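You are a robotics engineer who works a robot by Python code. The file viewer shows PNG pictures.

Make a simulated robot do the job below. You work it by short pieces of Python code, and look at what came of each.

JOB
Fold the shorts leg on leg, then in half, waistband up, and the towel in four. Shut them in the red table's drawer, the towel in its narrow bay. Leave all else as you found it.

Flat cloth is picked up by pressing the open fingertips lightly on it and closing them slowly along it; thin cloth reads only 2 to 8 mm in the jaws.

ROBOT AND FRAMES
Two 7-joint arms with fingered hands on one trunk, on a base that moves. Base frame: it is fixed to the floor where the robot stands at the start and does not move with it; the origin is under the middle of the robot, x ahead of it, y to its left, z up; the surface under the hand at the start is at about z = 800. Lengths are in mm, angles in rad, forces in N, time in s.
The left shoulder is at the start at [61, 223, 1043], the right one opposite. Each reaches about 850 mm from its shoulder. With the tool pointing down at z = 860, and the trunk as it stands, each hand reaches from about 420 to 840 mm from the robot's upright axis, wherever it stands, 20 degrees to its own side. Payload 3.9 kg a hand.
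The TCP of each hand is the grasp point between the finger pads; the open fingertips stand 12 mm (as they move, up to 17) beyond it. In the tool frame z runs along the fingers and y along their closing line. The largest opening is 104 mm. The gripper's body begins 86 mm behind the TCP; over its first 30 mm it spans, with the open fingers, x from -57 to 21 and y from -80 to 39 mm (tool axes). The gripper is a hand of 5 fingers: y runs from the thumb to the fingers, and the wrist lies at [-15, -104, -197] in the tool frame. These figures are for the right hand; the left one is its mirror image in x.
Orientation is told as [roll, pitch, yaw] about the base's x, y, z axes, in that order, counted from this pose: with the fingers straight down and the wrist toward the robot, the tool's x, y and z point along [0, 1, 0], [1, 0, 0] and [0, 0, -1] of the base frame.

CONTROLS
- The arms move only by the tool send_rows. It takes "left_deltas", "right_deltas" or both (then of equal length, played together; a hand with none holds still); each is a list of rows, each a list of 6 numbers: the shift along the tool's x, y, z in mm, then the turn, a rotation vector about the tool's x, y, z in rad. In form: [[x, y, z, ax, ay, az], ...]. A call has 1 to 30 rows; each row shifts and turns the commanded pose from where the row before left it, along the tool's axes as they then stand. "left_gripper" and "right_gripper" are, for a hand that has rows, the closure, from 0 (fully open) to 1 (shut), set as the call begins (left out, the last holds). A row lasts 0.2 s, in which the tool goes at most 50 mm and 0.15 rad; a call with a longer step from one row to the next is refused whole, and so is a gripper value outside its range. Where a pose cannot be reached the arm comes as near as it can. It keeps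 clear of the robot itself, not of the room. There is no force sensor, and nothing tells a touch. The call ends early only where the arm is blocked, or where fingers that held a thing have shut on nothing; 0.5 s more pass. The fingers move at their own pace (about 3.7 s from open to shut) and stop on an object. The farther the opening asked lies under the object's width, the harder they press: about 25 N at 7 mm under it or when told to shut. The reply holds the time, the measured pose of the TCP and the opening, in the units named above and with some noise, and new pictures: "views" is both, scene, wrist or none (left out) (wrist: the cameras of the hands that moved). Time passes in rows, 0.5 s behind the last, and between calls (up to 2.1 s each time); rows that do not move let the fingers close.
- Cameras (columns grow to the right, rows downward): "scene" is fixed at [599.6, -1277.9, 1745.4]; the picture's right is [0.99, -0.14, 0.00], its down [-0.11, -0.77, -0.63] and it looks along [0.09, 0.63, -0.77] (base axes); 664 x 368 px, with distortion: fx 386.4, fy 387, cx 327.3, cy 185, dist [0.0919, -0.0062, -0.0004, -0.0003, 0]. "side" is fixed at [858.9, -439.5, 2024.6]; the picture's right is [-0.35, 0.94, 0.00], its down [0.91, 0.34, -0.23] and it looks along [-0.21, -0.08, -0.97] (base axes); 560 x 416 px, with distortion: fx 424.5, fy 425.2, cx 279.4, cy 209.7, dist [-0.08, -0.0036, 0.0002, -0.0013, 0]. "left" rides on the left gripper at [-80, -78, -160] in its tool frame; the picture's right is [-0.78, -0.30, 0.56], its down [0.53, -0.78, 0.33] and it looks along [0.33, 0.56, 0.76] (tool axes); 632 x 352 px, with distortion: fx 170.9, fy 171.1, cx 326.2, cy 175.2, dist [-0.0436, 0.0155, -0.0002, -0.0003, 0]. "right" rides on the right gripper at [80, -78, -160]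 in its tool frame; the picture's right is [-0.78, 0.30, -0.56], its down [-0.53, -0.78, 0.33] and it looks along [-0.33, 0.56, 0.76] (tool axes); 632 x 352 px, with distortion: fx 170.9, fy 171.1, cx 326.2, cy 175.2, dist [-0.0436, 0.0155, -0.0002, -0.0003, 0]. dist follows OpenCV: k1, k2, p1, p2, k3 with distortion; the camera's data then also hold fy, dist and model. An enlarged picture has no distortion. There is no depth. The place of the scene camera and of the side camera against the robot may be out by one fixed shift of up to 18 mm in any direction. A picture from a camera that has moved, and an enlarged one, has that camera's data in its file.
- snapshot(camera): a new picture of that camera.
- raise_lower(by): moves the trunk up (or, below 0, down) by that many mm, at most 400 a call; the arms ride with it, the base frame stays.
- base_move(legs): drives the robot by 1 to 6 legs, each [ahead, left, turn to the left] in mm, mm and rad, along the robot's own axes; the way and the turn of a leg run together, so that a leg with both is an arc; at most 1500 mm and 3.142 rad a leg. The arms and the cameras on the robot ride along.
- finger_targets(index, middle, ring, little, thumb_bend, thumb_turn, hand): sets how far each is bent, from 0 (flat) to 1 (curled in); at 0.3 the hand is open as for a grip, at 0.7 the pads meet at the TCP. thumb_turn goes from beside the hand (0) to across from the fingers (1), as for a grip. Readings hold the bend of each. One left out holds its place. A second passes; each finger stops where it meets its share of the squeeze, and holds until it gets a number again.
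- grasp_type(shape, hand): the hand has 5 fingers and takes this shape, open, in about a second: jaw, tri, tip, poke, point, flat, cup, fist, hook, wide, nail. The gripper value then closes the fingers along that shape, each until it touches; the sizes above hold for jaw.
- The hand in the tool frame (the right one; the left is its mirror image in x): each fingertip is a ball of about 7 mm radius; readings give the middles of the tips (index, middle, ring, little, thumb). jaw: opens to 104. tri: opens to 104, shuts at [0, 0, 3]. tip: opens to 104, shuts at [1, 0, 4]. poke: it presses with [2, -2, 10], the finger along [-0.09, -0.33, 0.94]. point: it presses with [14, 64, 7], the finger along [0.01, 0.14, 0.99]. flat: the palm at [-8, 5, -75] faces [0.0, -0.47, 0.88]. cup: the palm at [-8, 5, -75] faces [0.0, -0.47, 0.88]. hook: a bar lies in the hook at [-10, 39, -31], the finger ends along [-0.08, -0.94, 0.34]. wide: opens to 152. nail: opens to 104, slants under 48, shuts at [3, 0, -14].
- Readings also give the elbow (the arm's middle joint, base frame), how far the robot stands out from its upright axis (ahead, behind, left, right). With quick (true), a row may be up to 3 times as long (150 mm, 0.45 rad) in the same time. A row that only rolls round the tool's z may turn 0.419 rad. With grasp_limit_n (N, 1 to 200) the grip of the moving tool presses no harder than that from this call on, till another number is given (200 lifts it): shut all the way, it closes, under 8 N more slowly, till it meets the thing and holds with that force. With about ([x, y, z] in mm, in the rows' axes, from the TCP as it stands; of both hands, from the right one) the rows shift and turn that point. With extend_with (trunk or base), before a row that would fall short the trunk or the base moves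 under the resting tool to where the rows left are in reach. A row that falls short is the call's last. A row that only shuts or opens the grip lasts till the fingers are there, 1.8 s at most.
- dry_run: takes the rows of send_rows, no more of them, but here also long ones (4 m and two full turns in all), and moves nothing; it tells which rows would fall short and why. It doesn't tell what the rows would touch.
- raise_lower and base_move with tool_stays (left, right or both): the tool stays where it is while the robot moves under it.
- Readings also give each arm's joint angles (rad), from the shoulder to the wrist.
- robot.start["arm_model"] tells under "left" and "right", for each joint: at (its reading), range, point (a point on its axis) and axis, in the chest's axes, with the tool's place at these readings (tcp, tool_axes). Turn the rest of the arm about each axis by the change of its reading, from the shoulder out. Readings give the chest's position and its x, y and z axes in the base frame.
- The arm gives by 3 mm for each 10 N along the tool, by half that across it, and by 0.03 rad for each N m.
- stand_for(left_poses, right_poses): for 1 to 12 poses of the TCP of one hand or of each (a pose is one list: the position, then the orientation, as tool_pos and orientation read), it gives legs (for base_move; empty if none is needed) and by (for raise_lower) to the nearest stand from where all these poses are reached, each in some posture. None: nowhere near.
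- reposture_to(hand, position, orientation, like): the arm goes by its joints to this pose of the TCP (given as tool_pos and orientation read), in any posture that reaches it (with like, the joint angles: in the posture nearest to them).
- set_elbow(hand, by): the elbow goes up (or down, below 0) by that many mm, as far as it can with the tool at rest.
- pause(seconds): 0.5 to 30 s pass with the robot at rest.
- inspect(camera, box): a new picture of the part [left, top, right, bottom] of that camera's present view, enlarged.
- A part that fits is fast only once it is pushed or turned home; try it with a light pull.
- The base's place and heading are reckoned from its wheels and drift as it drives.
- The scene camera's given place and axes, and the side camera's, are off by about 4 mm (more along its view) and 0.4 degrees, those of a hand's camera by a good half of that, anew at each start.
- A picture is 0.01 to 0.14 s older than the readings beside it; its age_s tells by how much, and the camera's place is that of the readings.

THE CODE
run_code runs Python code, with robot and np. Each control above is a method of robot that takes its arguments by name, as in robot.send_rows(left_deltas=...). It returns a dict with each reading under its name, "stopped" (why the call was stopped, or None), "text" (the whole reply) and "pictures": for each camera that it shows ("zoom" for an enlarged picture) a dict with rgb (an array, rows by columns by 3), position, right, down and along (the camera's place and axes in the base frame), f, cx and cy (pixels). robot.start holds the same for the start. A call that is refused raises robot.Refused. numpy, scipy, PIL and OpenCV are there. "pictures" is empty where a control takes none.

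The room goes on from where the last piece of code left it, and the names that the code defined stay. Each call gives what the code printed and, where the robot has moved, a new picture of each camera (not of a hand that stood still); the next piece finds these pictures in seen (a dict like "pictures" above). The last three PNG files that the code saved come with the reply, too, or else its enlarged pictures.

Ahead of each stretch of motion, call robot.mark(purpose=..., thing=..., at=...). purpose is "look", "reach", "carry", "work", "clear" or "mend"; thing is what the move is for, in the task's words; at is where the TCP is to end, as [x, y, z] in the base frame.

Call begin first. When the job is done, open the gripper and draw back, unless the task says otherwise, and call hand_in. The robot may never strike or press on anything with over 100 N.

Request:
begin()

```text
The code runs in /workdir/runs/start0.
time_s: 0.0
left_tool_pos: [500.4, -60.4, 1022.3]
left_orientation: [0.002, 0.002, 0.0]
left_width: 103.7
left_shape: jaw
left_bend: [0.3, 0.3, 0.3, 0.3, 0.3, 0.97]
left_fingertips: [[-6.0, 57.9, 2.8], [10.4, 58.7, 4.2], [28.3, 60.0, 0.2], [43.4, 57.2, -19.5], [-0.1, -59.0, 1.6]]
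left_joint angles: [2.108, 0.15, -1.419, 1.625, 1.293, -1.688, 1.438]
left_elbow: [365.0, 253.0, 1161.0]
right_tool_pos: [435.1, -434.5, 1022.5]
right_orientation: [0.0, 0.0, 0.002]
right_width: 103.7
right_shape: jaw
right_bend: [0.3, 0.3, 0.3, 0.3, 0.3, 0.97]
right_fingertips: [[5.6, 58.2, 2.9], [-10.9, 58.7, 3.6], [-28.1, 59.5, 0.6], [-43.1, 57.3, -19.9], [-0.4, -59.3, 2.2]]
right_joint angles: [0.449, 1.792, 0.157, 1.929, 1.689, -1.29, 0.398]
right_elbow: [60.0, -542.0, 1121.0]
trunk travel left (down, up): [-168.0, 223.0]
robot x, y, heading: [-0.4, -4.4, 0.004]
stands out: [580.0, 430.0, 310.0, 620.0]
chest position: [22.7, -2.3, 1049.5]
chest axes: [[0.984, 0.0004, -0.1781], [0.0, 1.0, 0.0022], [0.1781, -0.0022, 0.984]]
at 0 s; pictures: scene, right, left, side
```

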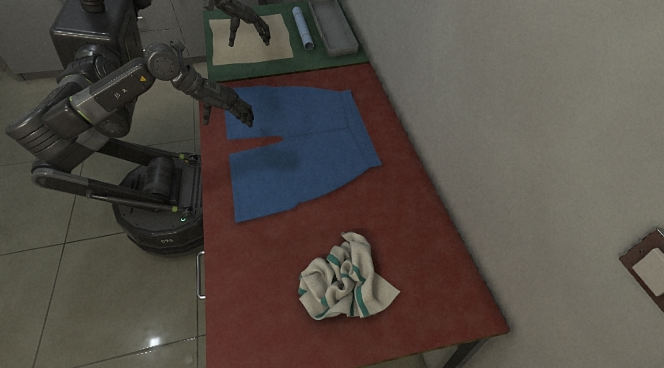

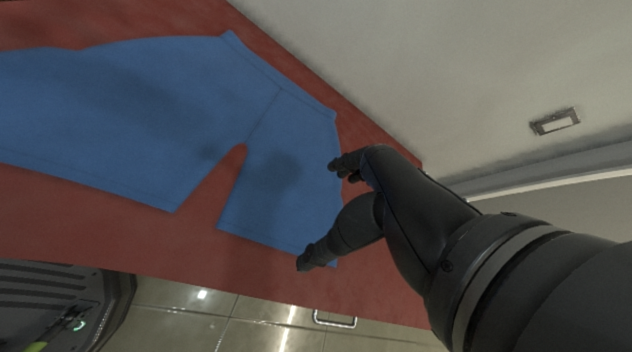

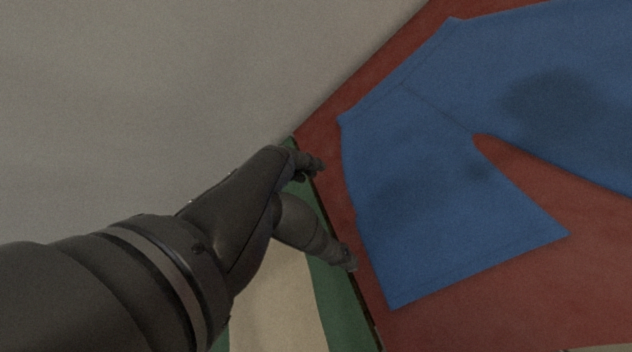

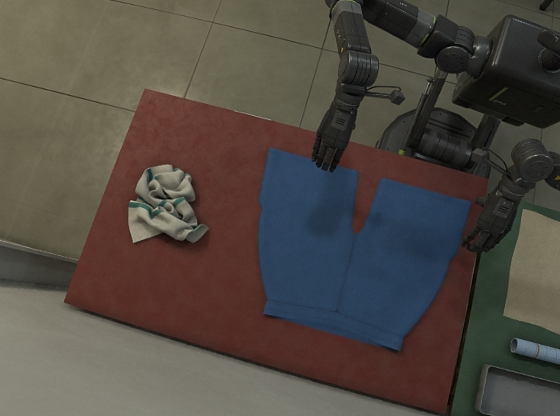

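```python
import json, cv2
from PIL import Image
s=robot.start
print([k for k in s.keys()])
for c,p in s['pictures'].items():
    print(c,{k:(v if k!='rgb' else v.shape) for k,v in p.items()})
print(s['arm_model'])
r=robot.inspect(camera='side',box=[100,140,240,270])
print(r['text']); print({k:(v if k!='rgb' else v.shape) for k,v in r['pictures']['zoom'].items()})
r=robot.inspect(camera='scene',box=[270,210,420,340])
r=robot.inspect(camera='scene',box=[130,150,280,368])
```

```text
['stopped', 'text', 'time_s', 'left_tool_pos', 'left_orientation', 'left_width', 'left_shape', 'left_bend', 'left_fingertips', 'left_joint angles', 'left_elbow', 'right_tool_pos', 'right_orientation', 'right_width', 'right_shape', 'right_bend', 'right_fingertips', 'right_joint angles', 'right_elbow', 'trunk travel left (down, up)', 'robot x, y, heading', 'stands out', 'chest position', 'chest axes', 'pictures', 'arm_model']
scene {'position': array([  599.6, -1277.9,  1745.4]), 'right': array([ 0.9903, -0.1393,  0.    ]), 'down': array([-0.1078, -0.7667, -0.6329]), 'along': array([ 0.0881,  0.6267, -0.7743]), 'f': 386.4, 'cx': 327.3, 'cy': 185.0, 'fy': 387.0, 'dist': array([ 0.0919, -0.0062, -0.0004, -0.0003,  0.    ]), 'model': 'radial', 'age_s': 0.091, 'rgb': (368, 664, 3)}
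right {'position': array([ 357.4, -354.9, 1182.9]), 'right': array([ 0.2973, -0.7763,  0.5558]), 'down': array([-0.7755, -0.536 , -0.3337]), 'along': array([ 0.5569, -0.3318, -0.7615]), 'f': 170.9, 'cx': 326.2, 'cy': 175.2, 'fy': 171.1, 'dist': array([-0.0436,  0.0155, -0.0002, -0.0003,  0.    ]), 'model': 'radial', 'age_s': 0.075, 'rgb': (352, 632, 3)}
left {'position': array([ 422.9, -140.8, 1182.6]), 'right': array([-0.2958, -0.7753, -0.5581]), 'down': array([-0.778 ,  0.5345, -0.3301]), 'along': array([ 0.5543,  0.3366, -0.7613]), 'f': 170.9, 'cx': 326.2, 'cy': 175.2, 'fy': 171.1, 'dist': array([-0.0436,  0.0155, -0.0002, -0.0003,  0.    ]), 'model': 'radial', 'age_s': 0.081, 'rgb': (352, 632, 3)}
side {'position': array([ 858.9, -439.5, 2024.6]), 'right': array([-0.3503,  0.9367,  0.    ]), 'down': array([ 0.9123,  0.3411, -0.2267]), 'along': array([-0.2124, -0.0794, -0.974 ]), 'f': 424.5, 'cx': 279.4, 'cy': 209.7, 'fy': 425.2, 'dist': array([-0.08  , -0.0036,  0.0002, -0.0013,  0.    ]), 'model': 'radial', 'age_s': 0.106, 'rgb': (416, 560, 3)}
{'left': {'at': [2.10871, 0.15062, -1.41913, 1.62508, 1.29364, -1.68843, 1.43728], 'range': [[-1.15192, 2.96706], [-0.40143, 2.56563], [-2.56563, 2.56563], [0.03491, 2.51327], [-2.86234, 2.86234], [-2.00713, 2.00713], [-3.00197, 3.00197]], 'point': [[38.5, 155.8, 0.1], [38.6, 225.3, -0.1], [121.9, 240.2, 49.8], [317.5, 255.2, 170.3], [334.8, 162.0, 198.1], [335.5, -40.3, 235.1], [375.9, -40.4, 197.8]], 'axis': [[-0.0004, -1.0, 0.0022], [-0.5135, 0.0021, 0.8581], [-0.8485, -0.1509, -0.5073], [0.527, -0.1514, -0.8363], [-0.0033, 0.9836, -0.1801], [-0.6733, -0.1353, -0.7269], [-0.7339, 0.0025, 0.6793]], 'slides': [False, False, False, False, False, False, False], 'tcp': [473.2, -55.9, 59.6], 'tool_axes': [[0.0003, 1.0, -0.0034],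 [0.9842, 0.0003, 0.1773], [0.1773, -0.0034, -0.9841]]}, 'right': {'at': [0.44855, 1.79228, 0.1576, 1.92807, 1.68948, -1.28962, 0.39741], 'range': [[-1.15192, 2.96706], [-0.40143, 2.56563], [-2.56563, 2.56563], [0.03491, 2.51327], [-2.86234, 2.86234], [-2.00713, 2.00713], [-3.00197, 3.00197]], 'point': [[38.4, -151.2, 0.8], [38.4, -220.8, 0.9], [29.0, -316.6, 20.6], [23.4, -539.5, 77.8], [105.2, -521.3, 130.1], [270.6, -444.4, 225.0], [311.0, -444.5, 187.8]], 'axis': [[-0.0004, -1.0, 0.0022], [-0.9005, -0.0006, -0.4349], [-0.0959, -0.9751, 0.1999], [-0.5603, 0.2189, 0.7989], [0.8043, 0.3742, 0.4616], [0.2628, -0.9207, 0.2884], [0.7352, -0.0025, -0.6778]], 'slides': [False, False, False, False, False, False, False], 'tcp': [408.7, -430.0, 49.6], 'tool_axes': [[-0.0005, 1.0, -0.0042], [0.9838, 0.0012, 0.1792], [0.1792, -0.0041, -0.9838]]}}
3.14 times; it has an f, cx and cy of its own
{'position': array([ 858.9, -439.5, 2024.6]), 'right': array([-0.3503,  0.9367,  0.    ]), 'down': array([ 0.9123,  0.3411, -0.2267]), 'along': array([-0.2124, -0.0794, -0.974 ]), 'f': 1331.8, 'cx': 627.5, 'cy': 221.9, 'age_s': 0.106, 'rgb': (414, 560, 3)}
at 0 s; pictures: 002_zoom.png, 003_zoom.png, 004_zoom.png
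```

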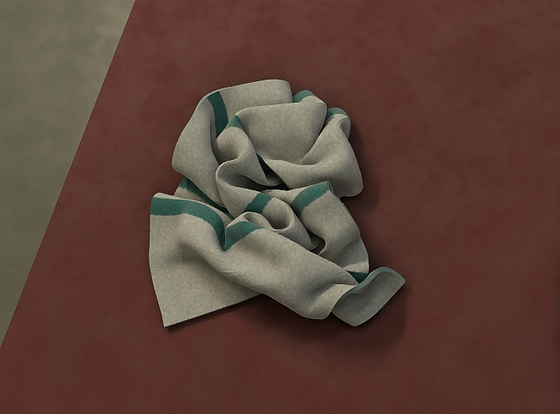

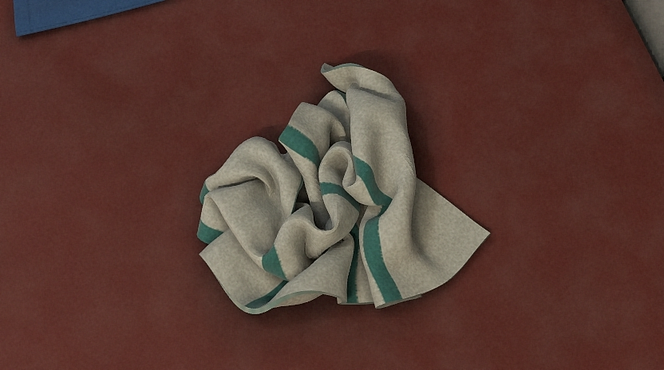

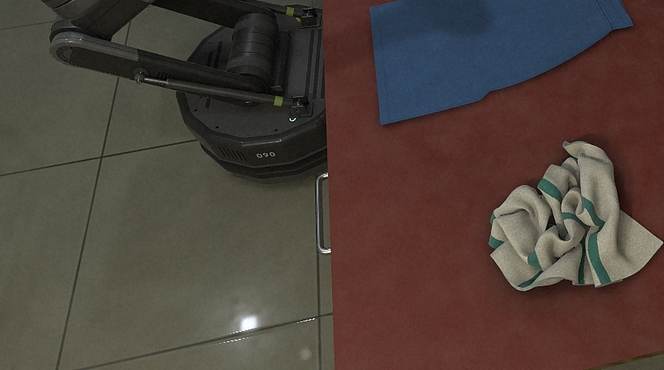

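```python
import numpy as np, cv2
from PIL import Image, ImageDraw
from scipy.spatial.transform import Rotation as Rot
def Kof(p):
    return np.array([[p['f'],0,p['cx']],[0,p.get('fy',p['f']),p['cy']],[0,0,1.]])
def Rof(p): return np.array([p['right'],p['down'],p['along']],float)
def ray(p,u,v):
    d=p.get('dist',None)
    if d is not None:
        xy=cv2.undistortPointsIter(np.array([[[u,v]]],float),Kof(p),np.array(d,float),None,None,(3,100,1e-9))[0,0]
    else: xy=np.array([(u-p['cx'])/p['f'],(v-p['cy'])/p.get('fy',p['f'])])
    r=Rof(p).T@np.array([xy[0],xy[1],1.]); return np.array(p['position'],float),r/np.linalg.norm(r)
def onz(p,u,v,z=800):
    o,r=ray(p,u,v); return o+r*(z-o[2])/r[2]
def proj(p,P):
    P=np.asarray(P,float); sh=P.shape[:-1]
    Q=(P.reshape(-1,3)-np.array(p['position']))@Rof(p).T
    x=Q[:,0]/Q[:,2]; y=Q[:,1]/Q[:,2]
    d=p.get('dist',None)
    if d is not None:
        k1,k2,p1,p2,k3=d; r2=x*x+y*y; f=1+k1*r2+k2*r2*r2+k3*r2**3
        x,y=x*f+2*p1*x*y+p2*(r2+2*x*x), y*f+p1*(r2+2*y*y)+2*p2*x*y
    uv=np.stack([x*p['f']+p['cx'],y*p.get('fy',p['f'])+p['cy']],-1)
    uv[Q[:,2]<=1]=-1e4
    return uv.reshape(sh+(2,))
def tri(*obs):
    A=np.zeros((3,3));b=np.zeros(3);rs=[]
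    for p,u,v in obs:
        o,r=ray(p,u,v);M=np.eye(3)-np.outer(r,r);A+=M;b+=M@o;rs.append((o,M))
    X=np.linalg.solve(A,b); return X,[round(float(np.linalg.norm(M@(X-o))),1) for o,M in rs]
def ortho(p,xr,yr,z=800,s=1.0,grid=50,gain=1.5):
    # image: up = +x, left = +y
    xs=np.arange(xr[1],xr[0],-1/s); ys=np.arange(yr[1],yr[0],-1/s)
    Y,X=np.meshgrid(ys,xs); P=np.stack([X,Y,np.full_like(X,z)],-1)
    uv=proj(p,P).astype(np.float32)
    im=cv2.remap(np.ascontiguousarray(p['rgb']),uv[...,0],uv[...,1],cv2.INTER_CUBIC)
    im=np.clip(im.astype(float)*gain,0,255).astype(np.uint8)
    I=Image.fromarray(im)
    if grid:
        D=ImageDraw.Draw(I,'RGBA')
        for x in range(int(np.ceil(xr[0]/grid))*grid,int(xr[1])+1,grid):
            v=(xr[1]-x)*s; D.line([(0,v),(I.width,v)],fill=(255,255,255,50)); D.text((2,v+1),str(x),fill=(255,255,0,255))
        for y in range(int(np.ceil(yr[0]/grid))*grid,int(yr[1])+1,grid):
            u=(yr[1]-y)*s; D.line([(u,0),(u,I.height)],fill=(255,255,255,50)); D.text((u+2,2),str(y),fill=(255,255,0,255))
    return I
np.set_printoptions(precision=1,suppress=True)
P0=robot.start['pictures']
ortho(P0['side'],(200,1100),(-1250,250),s=0.9,grid=100).save('a.png')
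ortho(P0['scene'],(200,1100),(-1250,250),s=0.9,grid=100).save('b.png')
for nm,a,b in [('tableFR',(509,332),(64,302)),('shorts hemR out',(235,222),(270,148)),('shorts hemR in',(229,153),(357,171)),('waist R',(382,165),(263,314)),('waist L',(351,90),(401,351)),('crotch',(284,138),(356,234)),('towel corner',(400,291),(134,243))]:
    print(nm,tri((P0['scene'],*a),(P0['side'],*b)))
```

```text
tableFR (array([ 1062.6, -1018.8,   813.9]), [0.4, 0.4])
shorts hemR out (array([ 427.2, -630.4,  824. ]), [1.3, 1.3])
shorts hemR in (array([ 407.2, -362.5,  832.5]), [1.3, 1.3])
waist R (array([ 889.2, -476.3,  825.9]), [0.0, 0.0])
waist L (array([854.6, -89.5, 831.5]), [2.9, 2.9])
crotch (array([ 586.9, -305.9,  823. ]), [0.1, 0.1])
towel corner (array([ 836.2, -895.1,  823.6]), [0.6, 0.6])
at 0 s; pictures: a.png, b.png
```

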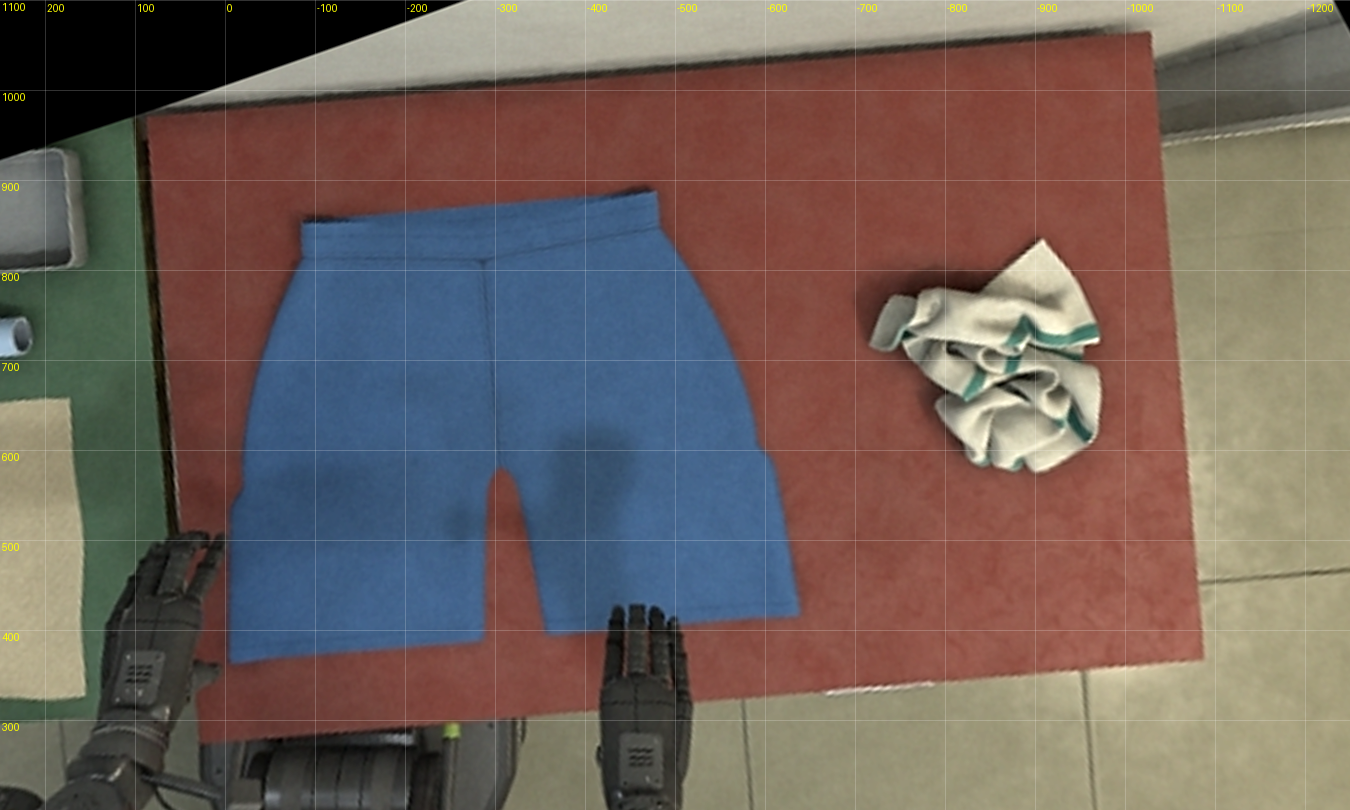

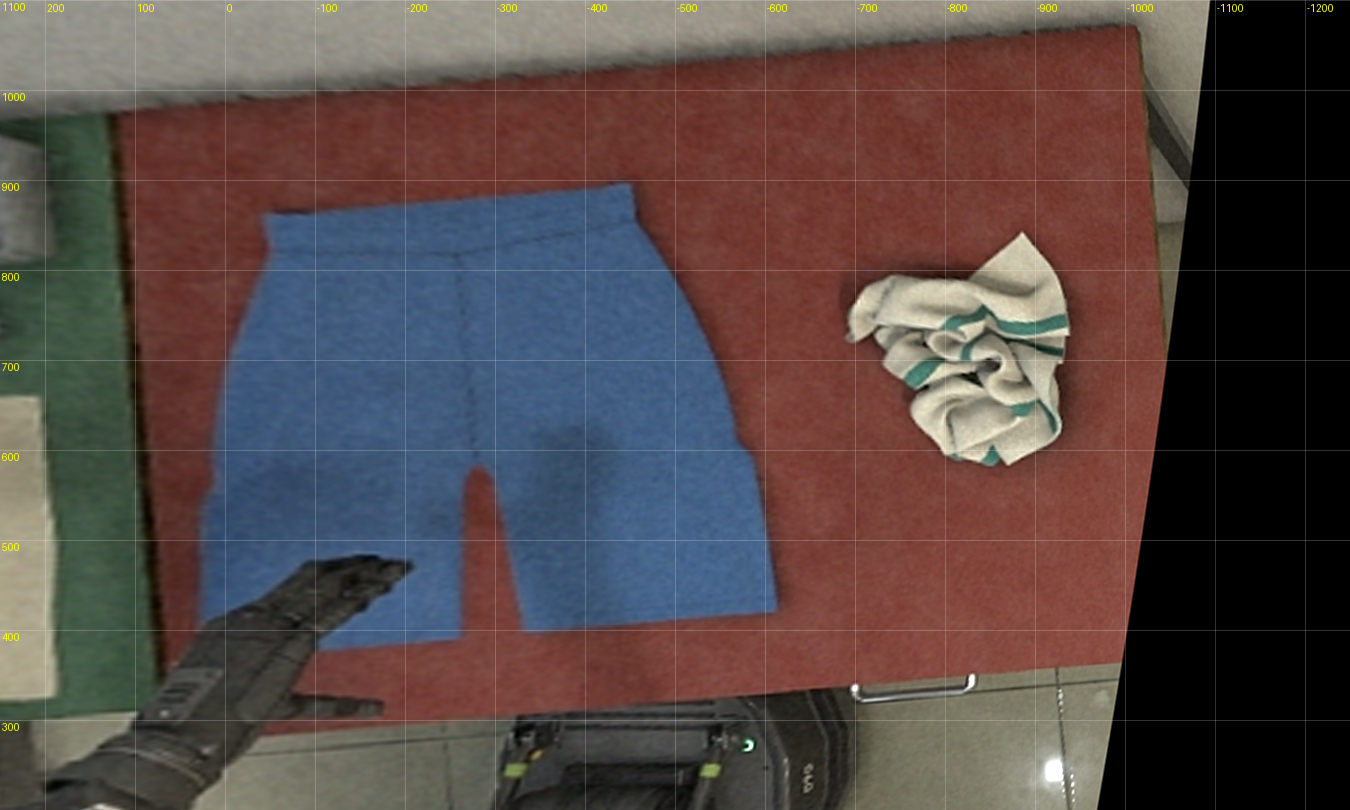

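```python
def zoom(cam,box):
    return robot.inspect(camera=cam,box=[int(b) for b in box])['pictures']['zoom']
def zoomP(cam,pic,P,w):
    u,v=proj(pic,np.array(P,float)); H,W=pic['rgb'].shape[:2]
    h=w*H/W
    l=min(max(0,u-w/2),W-w); t=min(max(0,v-h/2),H-h)
    return zoom(cam,[l,t,l+w,t+h])
def mosaic(cam,pic,xr,yr,z,s=1.0,n=4,grid=50,gain=1.5):
    # orthographic picture built from enlarged tiles
    xs=np.arange(xr[1],xr[0],-1/s); ys=np.arange(yr[1],yr[0],-1/s)
    Y,X=np.meshgrid(ys,xs); P=np.stack([X,Y,np.full_like(X,z)],-1)
    uv=proj(pic,P); H,W=pic['rgb'].shape[:2]
    out=cv2.remap(np.ascontiguousarray(pic['rgb']),uv[...,0].astype(np.float32),uv[...,1].astype(np.float32),cv2.INTER_CUBIC)
    ok=(uv[...,0]>=0)&(uv[...,0]<W)&(uv[...,1]>=0)&(uv[...,1]<H)
    u0,u1=uv[ok][:,0].min(),uv[ok][:,0].max(); v0,v1=uv[ok][:,1].min(),uv[ok][:,1].max()
    w,h=W/n,H/n
    nu=max(1,int(np.ceil((u1-u0)/(w*.85)))); nv=max(1,int(np.ceil((v1-v0)/(h*.85))))
    best=np.full(X.shape,-1.0)
    for i in range(nu):
        for j in range(nv):
            cu=u0+(i+.5)*(u1-u0)/nu; cv=v0+(j+.5)*(v1-v0)/nv
            l=min(max(0,cu-w/2),W-w); t=min(max(0,cv-h/2),H-h)
            zp=zoom(cam,[l,t,l+w,t+h]); q=proj(zp,P).astype(np.float32); hh,ww=zp['rgb'].shape[:2]
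            m=np.minimum(np.minimum(q[...,0],ww-1-q[...,0]),np.minimum(q[...,1],hh-1-q[...,1]))
            im=cv2.remap(np.ascontiguousarray(zp['rgb']),q[...,0],q[...,1],cv2.INTER_LINEAR)
            k=(m>best)&(m>1); out[k]=im[k]; best[k]=m[k]
    I=Image.fromarray(np.clip(out.astype(float)*gain,0,255).astype(np.uint8))
    if grid:
        D=ImageDraw.Draw(I,'RGBA')
        for x in range(int(np.ceil(xr[0]/grid))*grid,int(xr[1])+1,grid):
            v=(xr[1]-x)*s; D.line([(0,v),(I.width,v)],fill=(255,255,255,50)); D.text((2,v+1),str(x),fill=(255,255,0,255))
        for y in range(int(np.ceil(yr[0]/grid))*grid,int(yr[1])+1,grid):
            u=(yr[1]-y)*s; D.line([(u,0),(u,I.height)],fill=(255,255,255,50)); D.text((u+2,2),str(y),fill=(255,255,0,255))
    return I
mosaic('right',P0['right'],(300,950),(-700,50),803,s=1.5,n=3).save('a.png')
mosaic('left',P0['left'],(300,950),(-700,50),803,s=1.5,n=3,gain=2).save('b.png')
mosaic('side',P0['side'],(300,950),(-700,50),821,s=1.5,n=3).save('c.png')
```

```text
at 0 s; pictures: a.png, b.png, c.png
```

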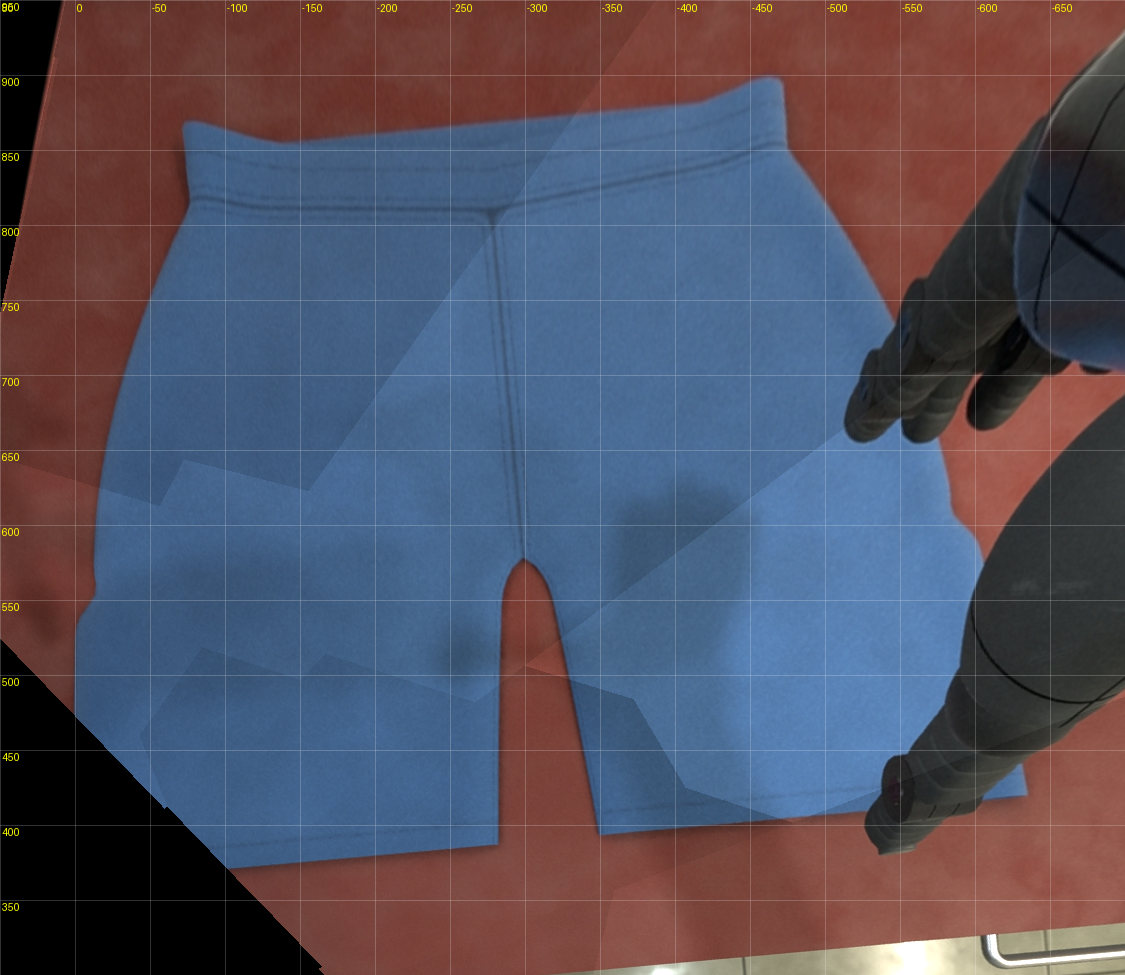

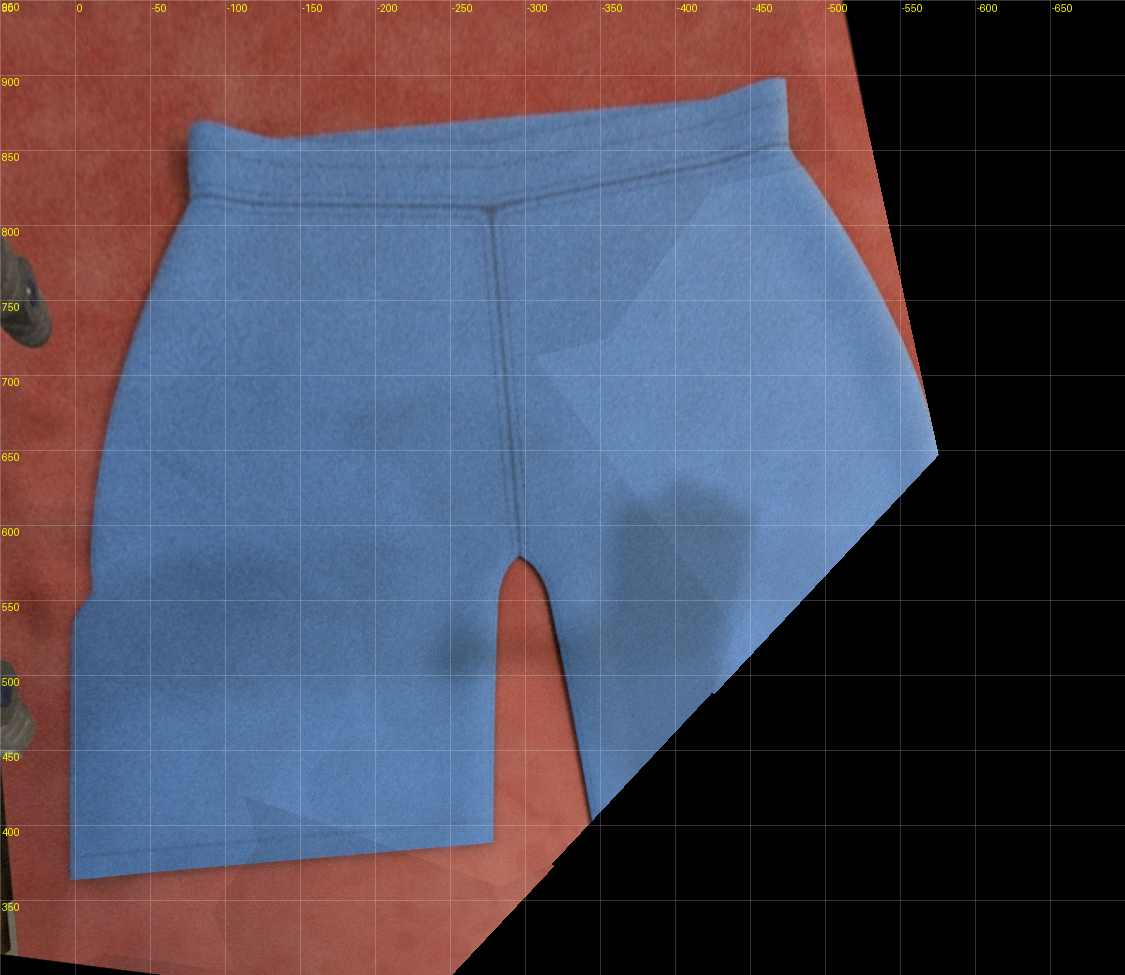

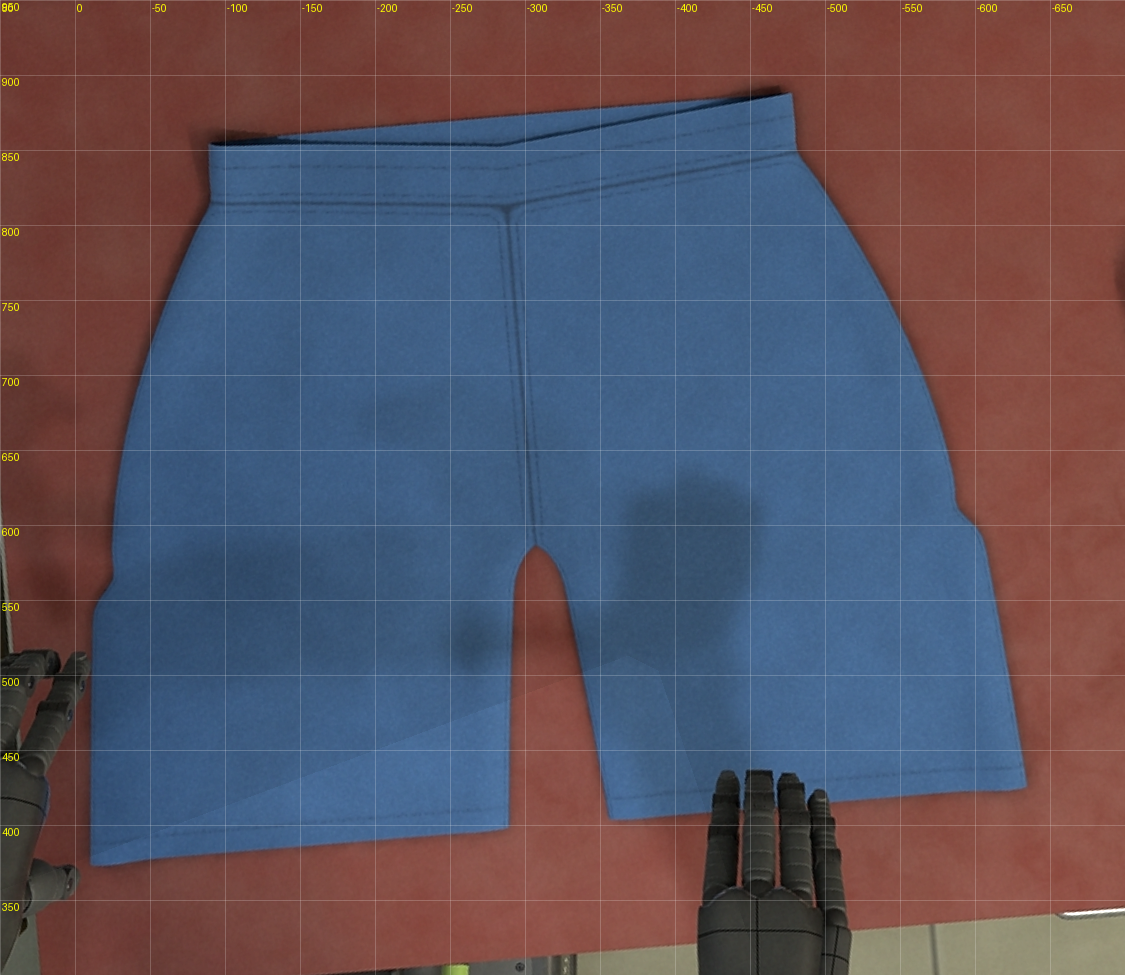

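```python
mosaic('scene',P0['scene'],(300,950),(-700,50),821,s=1.5,n=3).save('a.png')
def show(zp,pts=(),name='a.png',k=2,gain=1.6):
    I=Image.fromarray(np.clip(zp['rgb']*float(gain),0,255).astype(np.uint8)).resize((zp['rgb'].shape[1]*k,zp['rgb'].shape[0]*k),Image.BICUBIC)
    D=ImageDraw.Draw(I)
    for P in pts:
        u,v=(proj(zp,np.array(P,float))+.5)*k-.5; D.ellipse([u-3,v-3,u+3,v+3],outline=(255,255,0))
    I.save(name); return I
B0=np.array([[0,1,0],[1,0,0],[0,0,-1.]]).T
def Rori(o): return Rot.from_euler('xyz',o).as_matrix()@B0
def tips(r,h): return np.array(r[h+'_tool_pos'])+np.array(r[h+'_fingertips'])@Rori(r[h+'_orientation']).T
st=robot.start
z1=zoomP('scene',P0['scene'],st['right_tool_pos'],110); show(z1,tips(st,'right'),'b.png',gain=2.5)
z2=zoomP('scene',P0['scene'],st['left_tool_pos'],110); show(z2,tips(st,'left'),'c.png',gain=2.5)
```

```text
at 0 s; pictures: a.png, b.png, c.png
```

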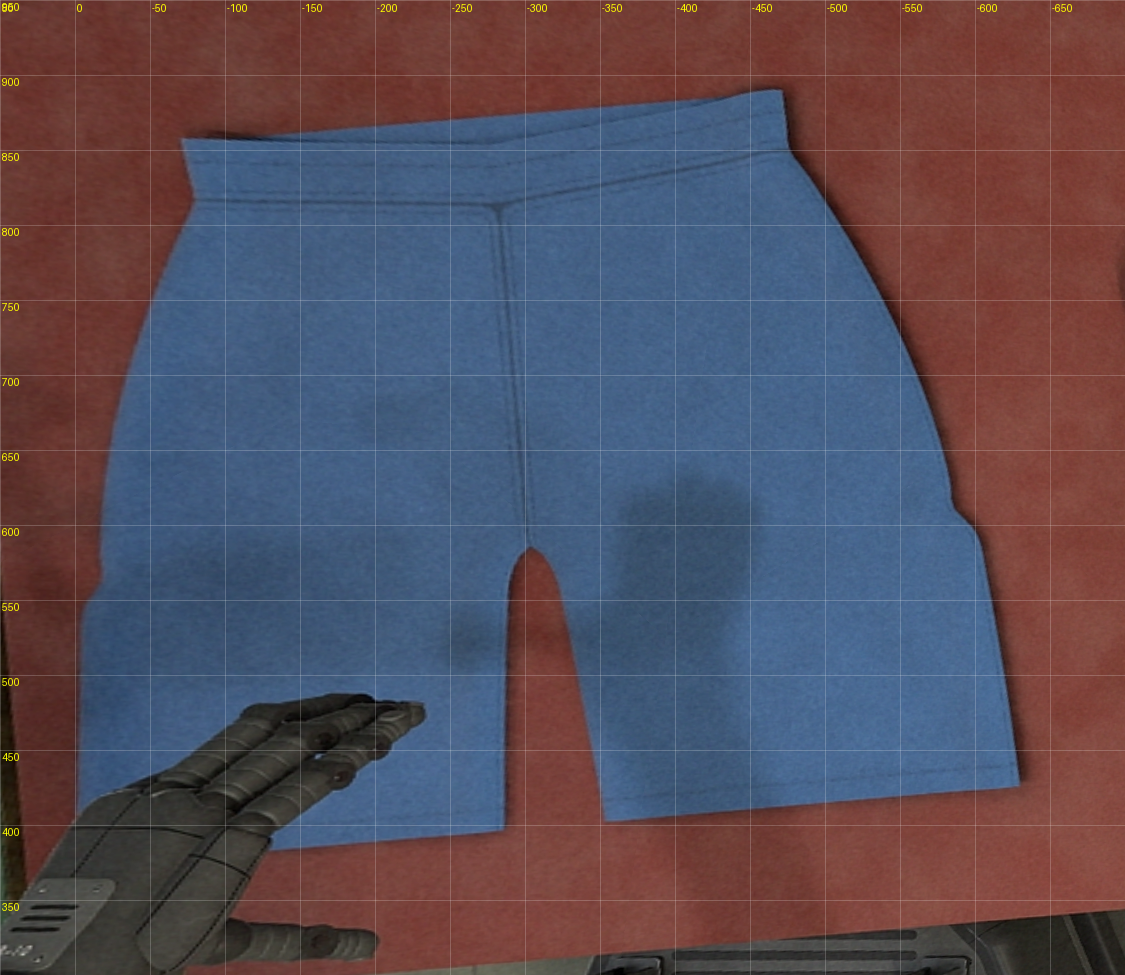

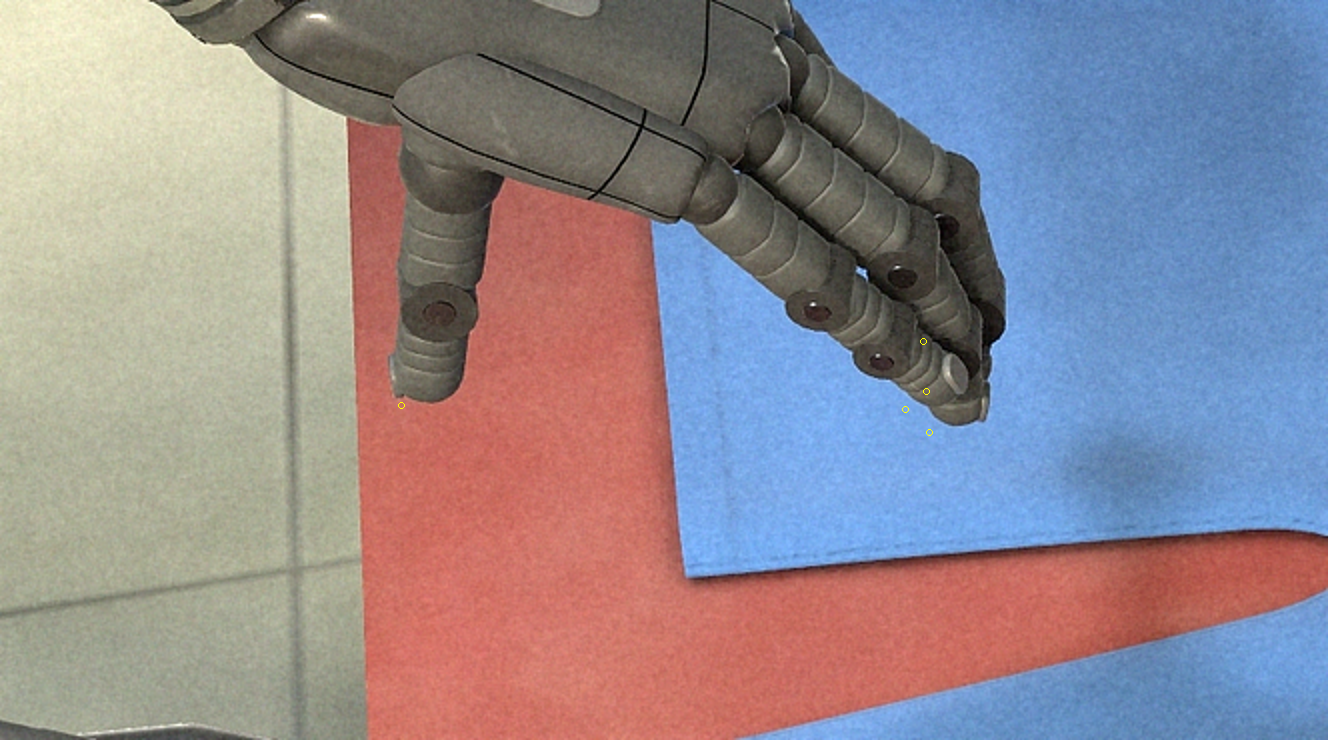

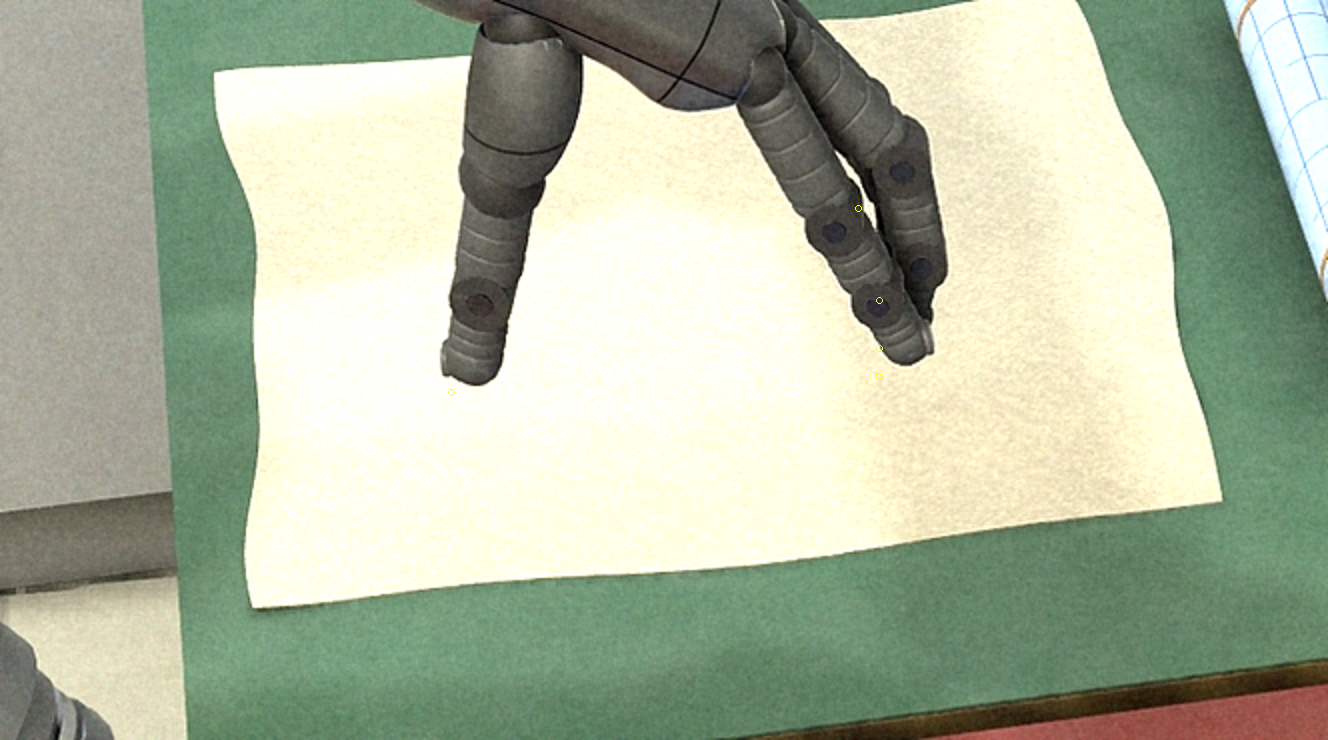

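```python
z3=zoomP('side',P0['side'],st['right_tool_pos'],94); show(z3,tips(st,'right'),'a.png',gain=2.)
z4=zoomP('side',P0['side'],st['left_tool_pos'],94); show(z4,tips(st,'left'),'b.png',gain=2.)
z5=zoomP('right',P0['right'],[330,-670,780],150); show(z5,[],'c.png',gain=1.5)
```

```text
at 0 s; pictures: a.png, b.png, c.png
```

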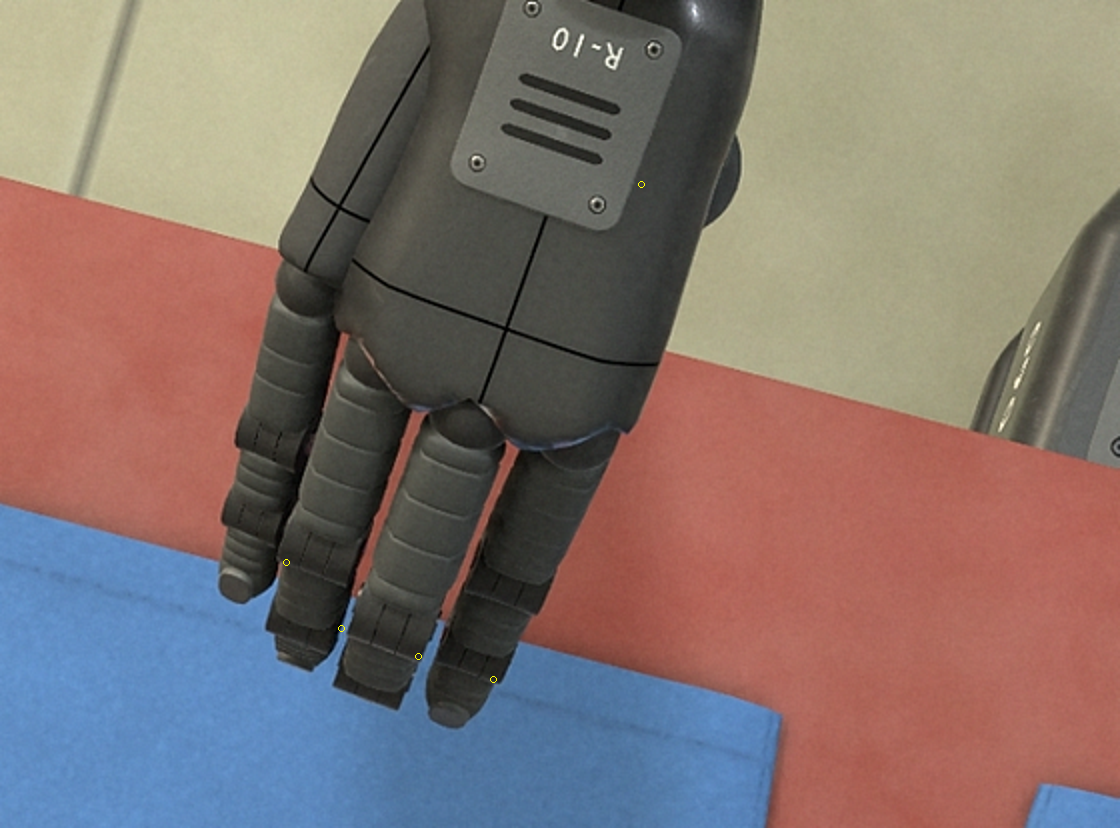

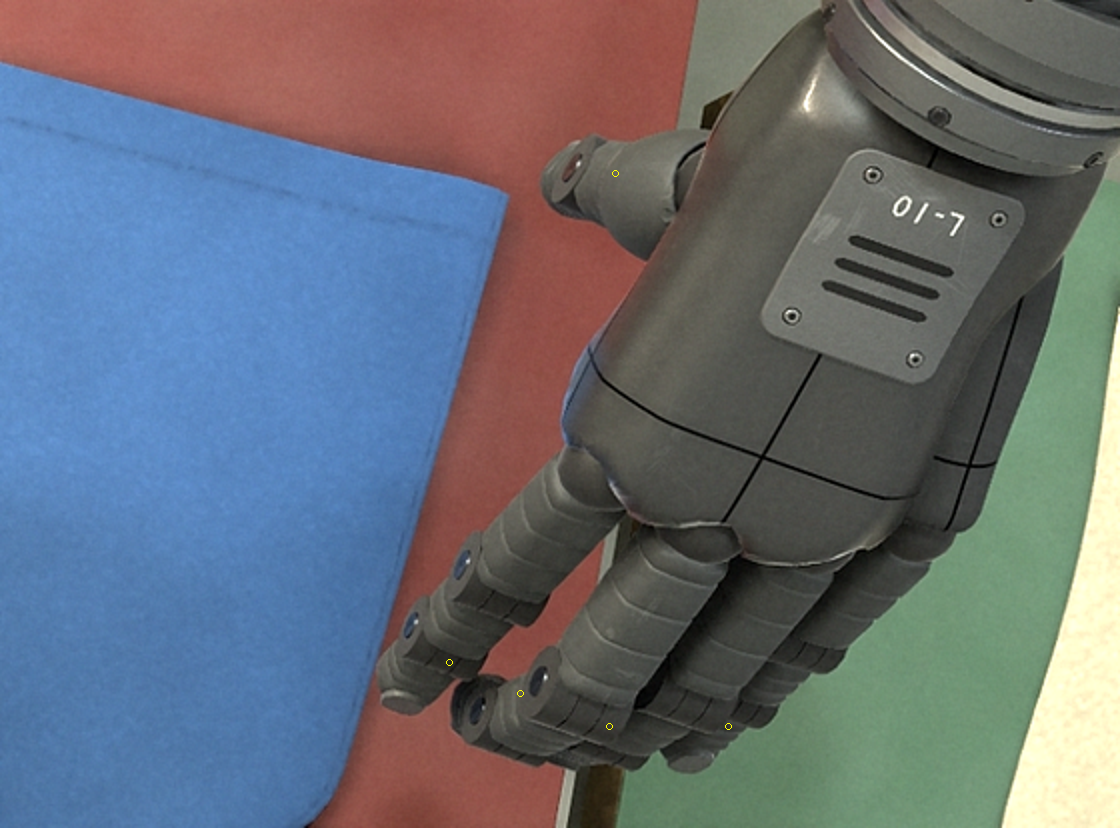

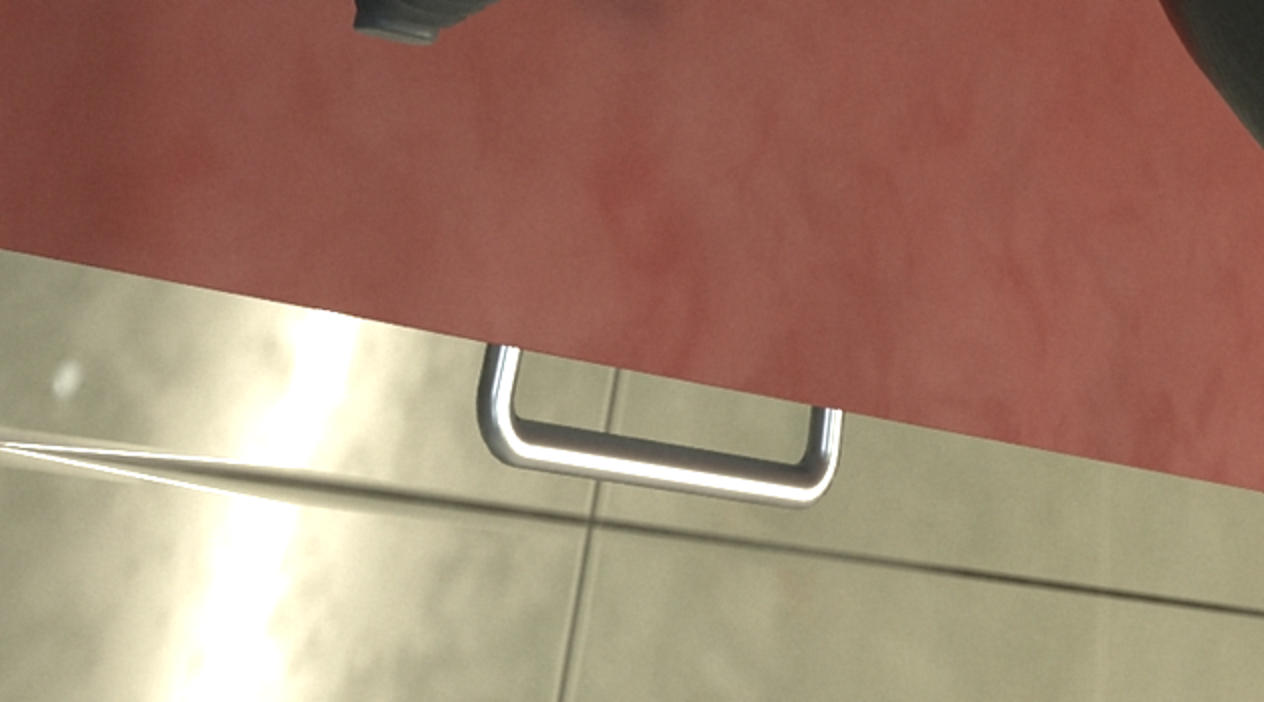

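```python
from scipy.optimize import least_squares
def o2P(u,v,z,xr1=950,yr1=50,s=1.5): return np.array([xr1-v/s,yr1-u/s,z])
F={'crotch':[(524,559),(520,557),(536,545),(530,547)],
'hemLin':[(498,844),(493,842),(508,827),(503,829)],
'hemRin':[(599,834),None,(610,819),(605,821)],
'hemRout':[(1027,794),None,(1026,787),(1020,786)],
'hemLout':[None,(71,879),(91,864),None],
'seamT':[(494,211),(491,209),(509,207),(499,206)],
'wbR':[(787,147),(789,145),(797,152),(789,149)],
'wbL':[(190,201),(190,198),(211,202),(194,201)]}
cams=['right','left','side','scene']; zz=[803,803,821,821]
OBS=[]
for n,l in F.items():
    for c,z,o in zip(cams,zz,l):
        if o: 
            d=o2P(*o,z)-P0[c]['position']; OBS.append((n,c,d/np.linalg.norm(d),0.8))
tR=tips(st,'right'); tL=tips(st,'left')
FIX={'Rth':tR[4],'Lth':tL[4],'Lix':tL[0],'Rix':tR[0],'Rli':tR[3],'Rri':tR[2],'Lli':tL[3]}
def zr(zp,u,v,k=2): return ray(zp,(u+.5)/k-.5,(v+.5)/k-.5)[1]
OBS+=[('Rth','scene',zr(z1,430,374),1.2),('Lth','scene',zr(z2,477,361),1.2),('Lix','scene',zr(z2,906,343),1.2),
('Rix','side',zr(z3,455,697),1.2),('Rli','side',zr(z3,243,575),1.2),('Rri','side',zr(z3,303,643),1.5),('Lix','side',zr(z4,403,688),1.2),('Lth','side',zr(z4,568,185),2),('Lli','side',zr(z4,690,748),1.5)]
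names=list(F)
def res(x):
    out=[]; sh=x[:3]; cp={c:x[3+6*i:9+6*i] for i,c in enumerate(cams)}
    pts={n:x[27+3*i:30+3*i] for i,n in enumerate(names)}; pts.update(FIX)
    out+=list(sh/12)
    for c in cams:
        k=1 if c in('side','scene') else .55
        out+=list(cp[c][:3]/(3*k))+list(cp[c][3:]/(0.005*k))
    for n,c,d,sg in OBS:
        o=P0[c]['position']+cp[c][:3]+(sh if c in('side','scene') else 0)
        dd=Rot.from_rotvec(cp[c][3:]).apply(d); v=pts[n]-o
        out+=list((v-dd*(v@dd))/sg)
    zs=[pts[n][2] for n in ['hemLin','hemRin','hemRout','hemLout','crotch']]
    out+=list((np.array(zs)-np.mean(zs))/1.0)
    return np.array(out)
x0=np.r_[np.zeros(27),np.concatenate([o2P(*F[n][2],805) for n in names])]
sol=least_squares(res,x0,x_scale='jac'); x=sol.x
print(sol.cost,x[:3])
CORR={}
for i,c in enumerate(cams):
    CORR[c]=(x[3+6*i:6+6*i]+(x[:3] if i>1 else 0),x[6+6*i:9+6*i]); print(c,CORR[c][0],CORR[c][1]*1000)
for i,n in enumerate(names): print(n,x[27+3*i:30+3*i])
```

```text
16.468647119314266 [-7.9  3.8 -2.8]
right [-1.   1.2  0.8] [ 3.3 -0.7 -2.4]
left [-1.1 -1.2  1.3] [-0.1  1.9 -1.2]
side [-9.   5.3 -1.5] [ 3.3 -2.6  3.6]
scene [-7.4  2.5 -4.1] [-4.  -0.4  1.5]
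crotch [ 576.5 -297.5  805.8]
hemLin [ 387.1 -279.6  806.1]
hemRin [ 393.  -347.7  806.2]
hemRout [ 417.4 -627.8  808.1]
hemLout [362.1   1.  806.8]
seamT [ 805.2 -278.2  807.4]
wbR [ 843.6 -472.2  809.4]
wbL [807.7 -79.6 811.8]
at 0 s; pictures: none, as the robot has not moved
```

```python
CL={c:(Rof(P0[c])@CORR[c][0],Rof(P0[c])@CORR[c][1]) for c in cams}   # in each camera's own axes
def fixp(p,cam):
    q=dict(p); R=Rof(p); dp=R.T@CL[cam][0]; dr=Rot.from_rotvec(R.T@CL[cam][1])
    q['position']=np.array(p['position'])+dp
    for k in('right','down','along'): q[k]=dr.apply(p[k])
    return q
def zoom(cam,box):
    return fixp(robot.inspect(camera=cam,box=[int(b) for b in box])['pictures']['zoom'],cam)
def snap(cam):
    return fixp(robot.snapshot(camera=cam)['pictures'][cam],cam)
C={c:fixp(P0[c],c) for c in cams}
mosaic('side',C['side'],(200,1100),(-1200,200),800,s=1,n=3,grid=100).save('a.png')
za=zoomP('side',C['side'],[700,-850,820],120); show(za,[],'b.png',gain=1.4)
zb=zoomP('scene',C['scene'],[700,-850,820],170); show(zb,[],'c.png',gain=1.4)
```

```text
at 0 s; pictures: a.png, b.png, c.png
```

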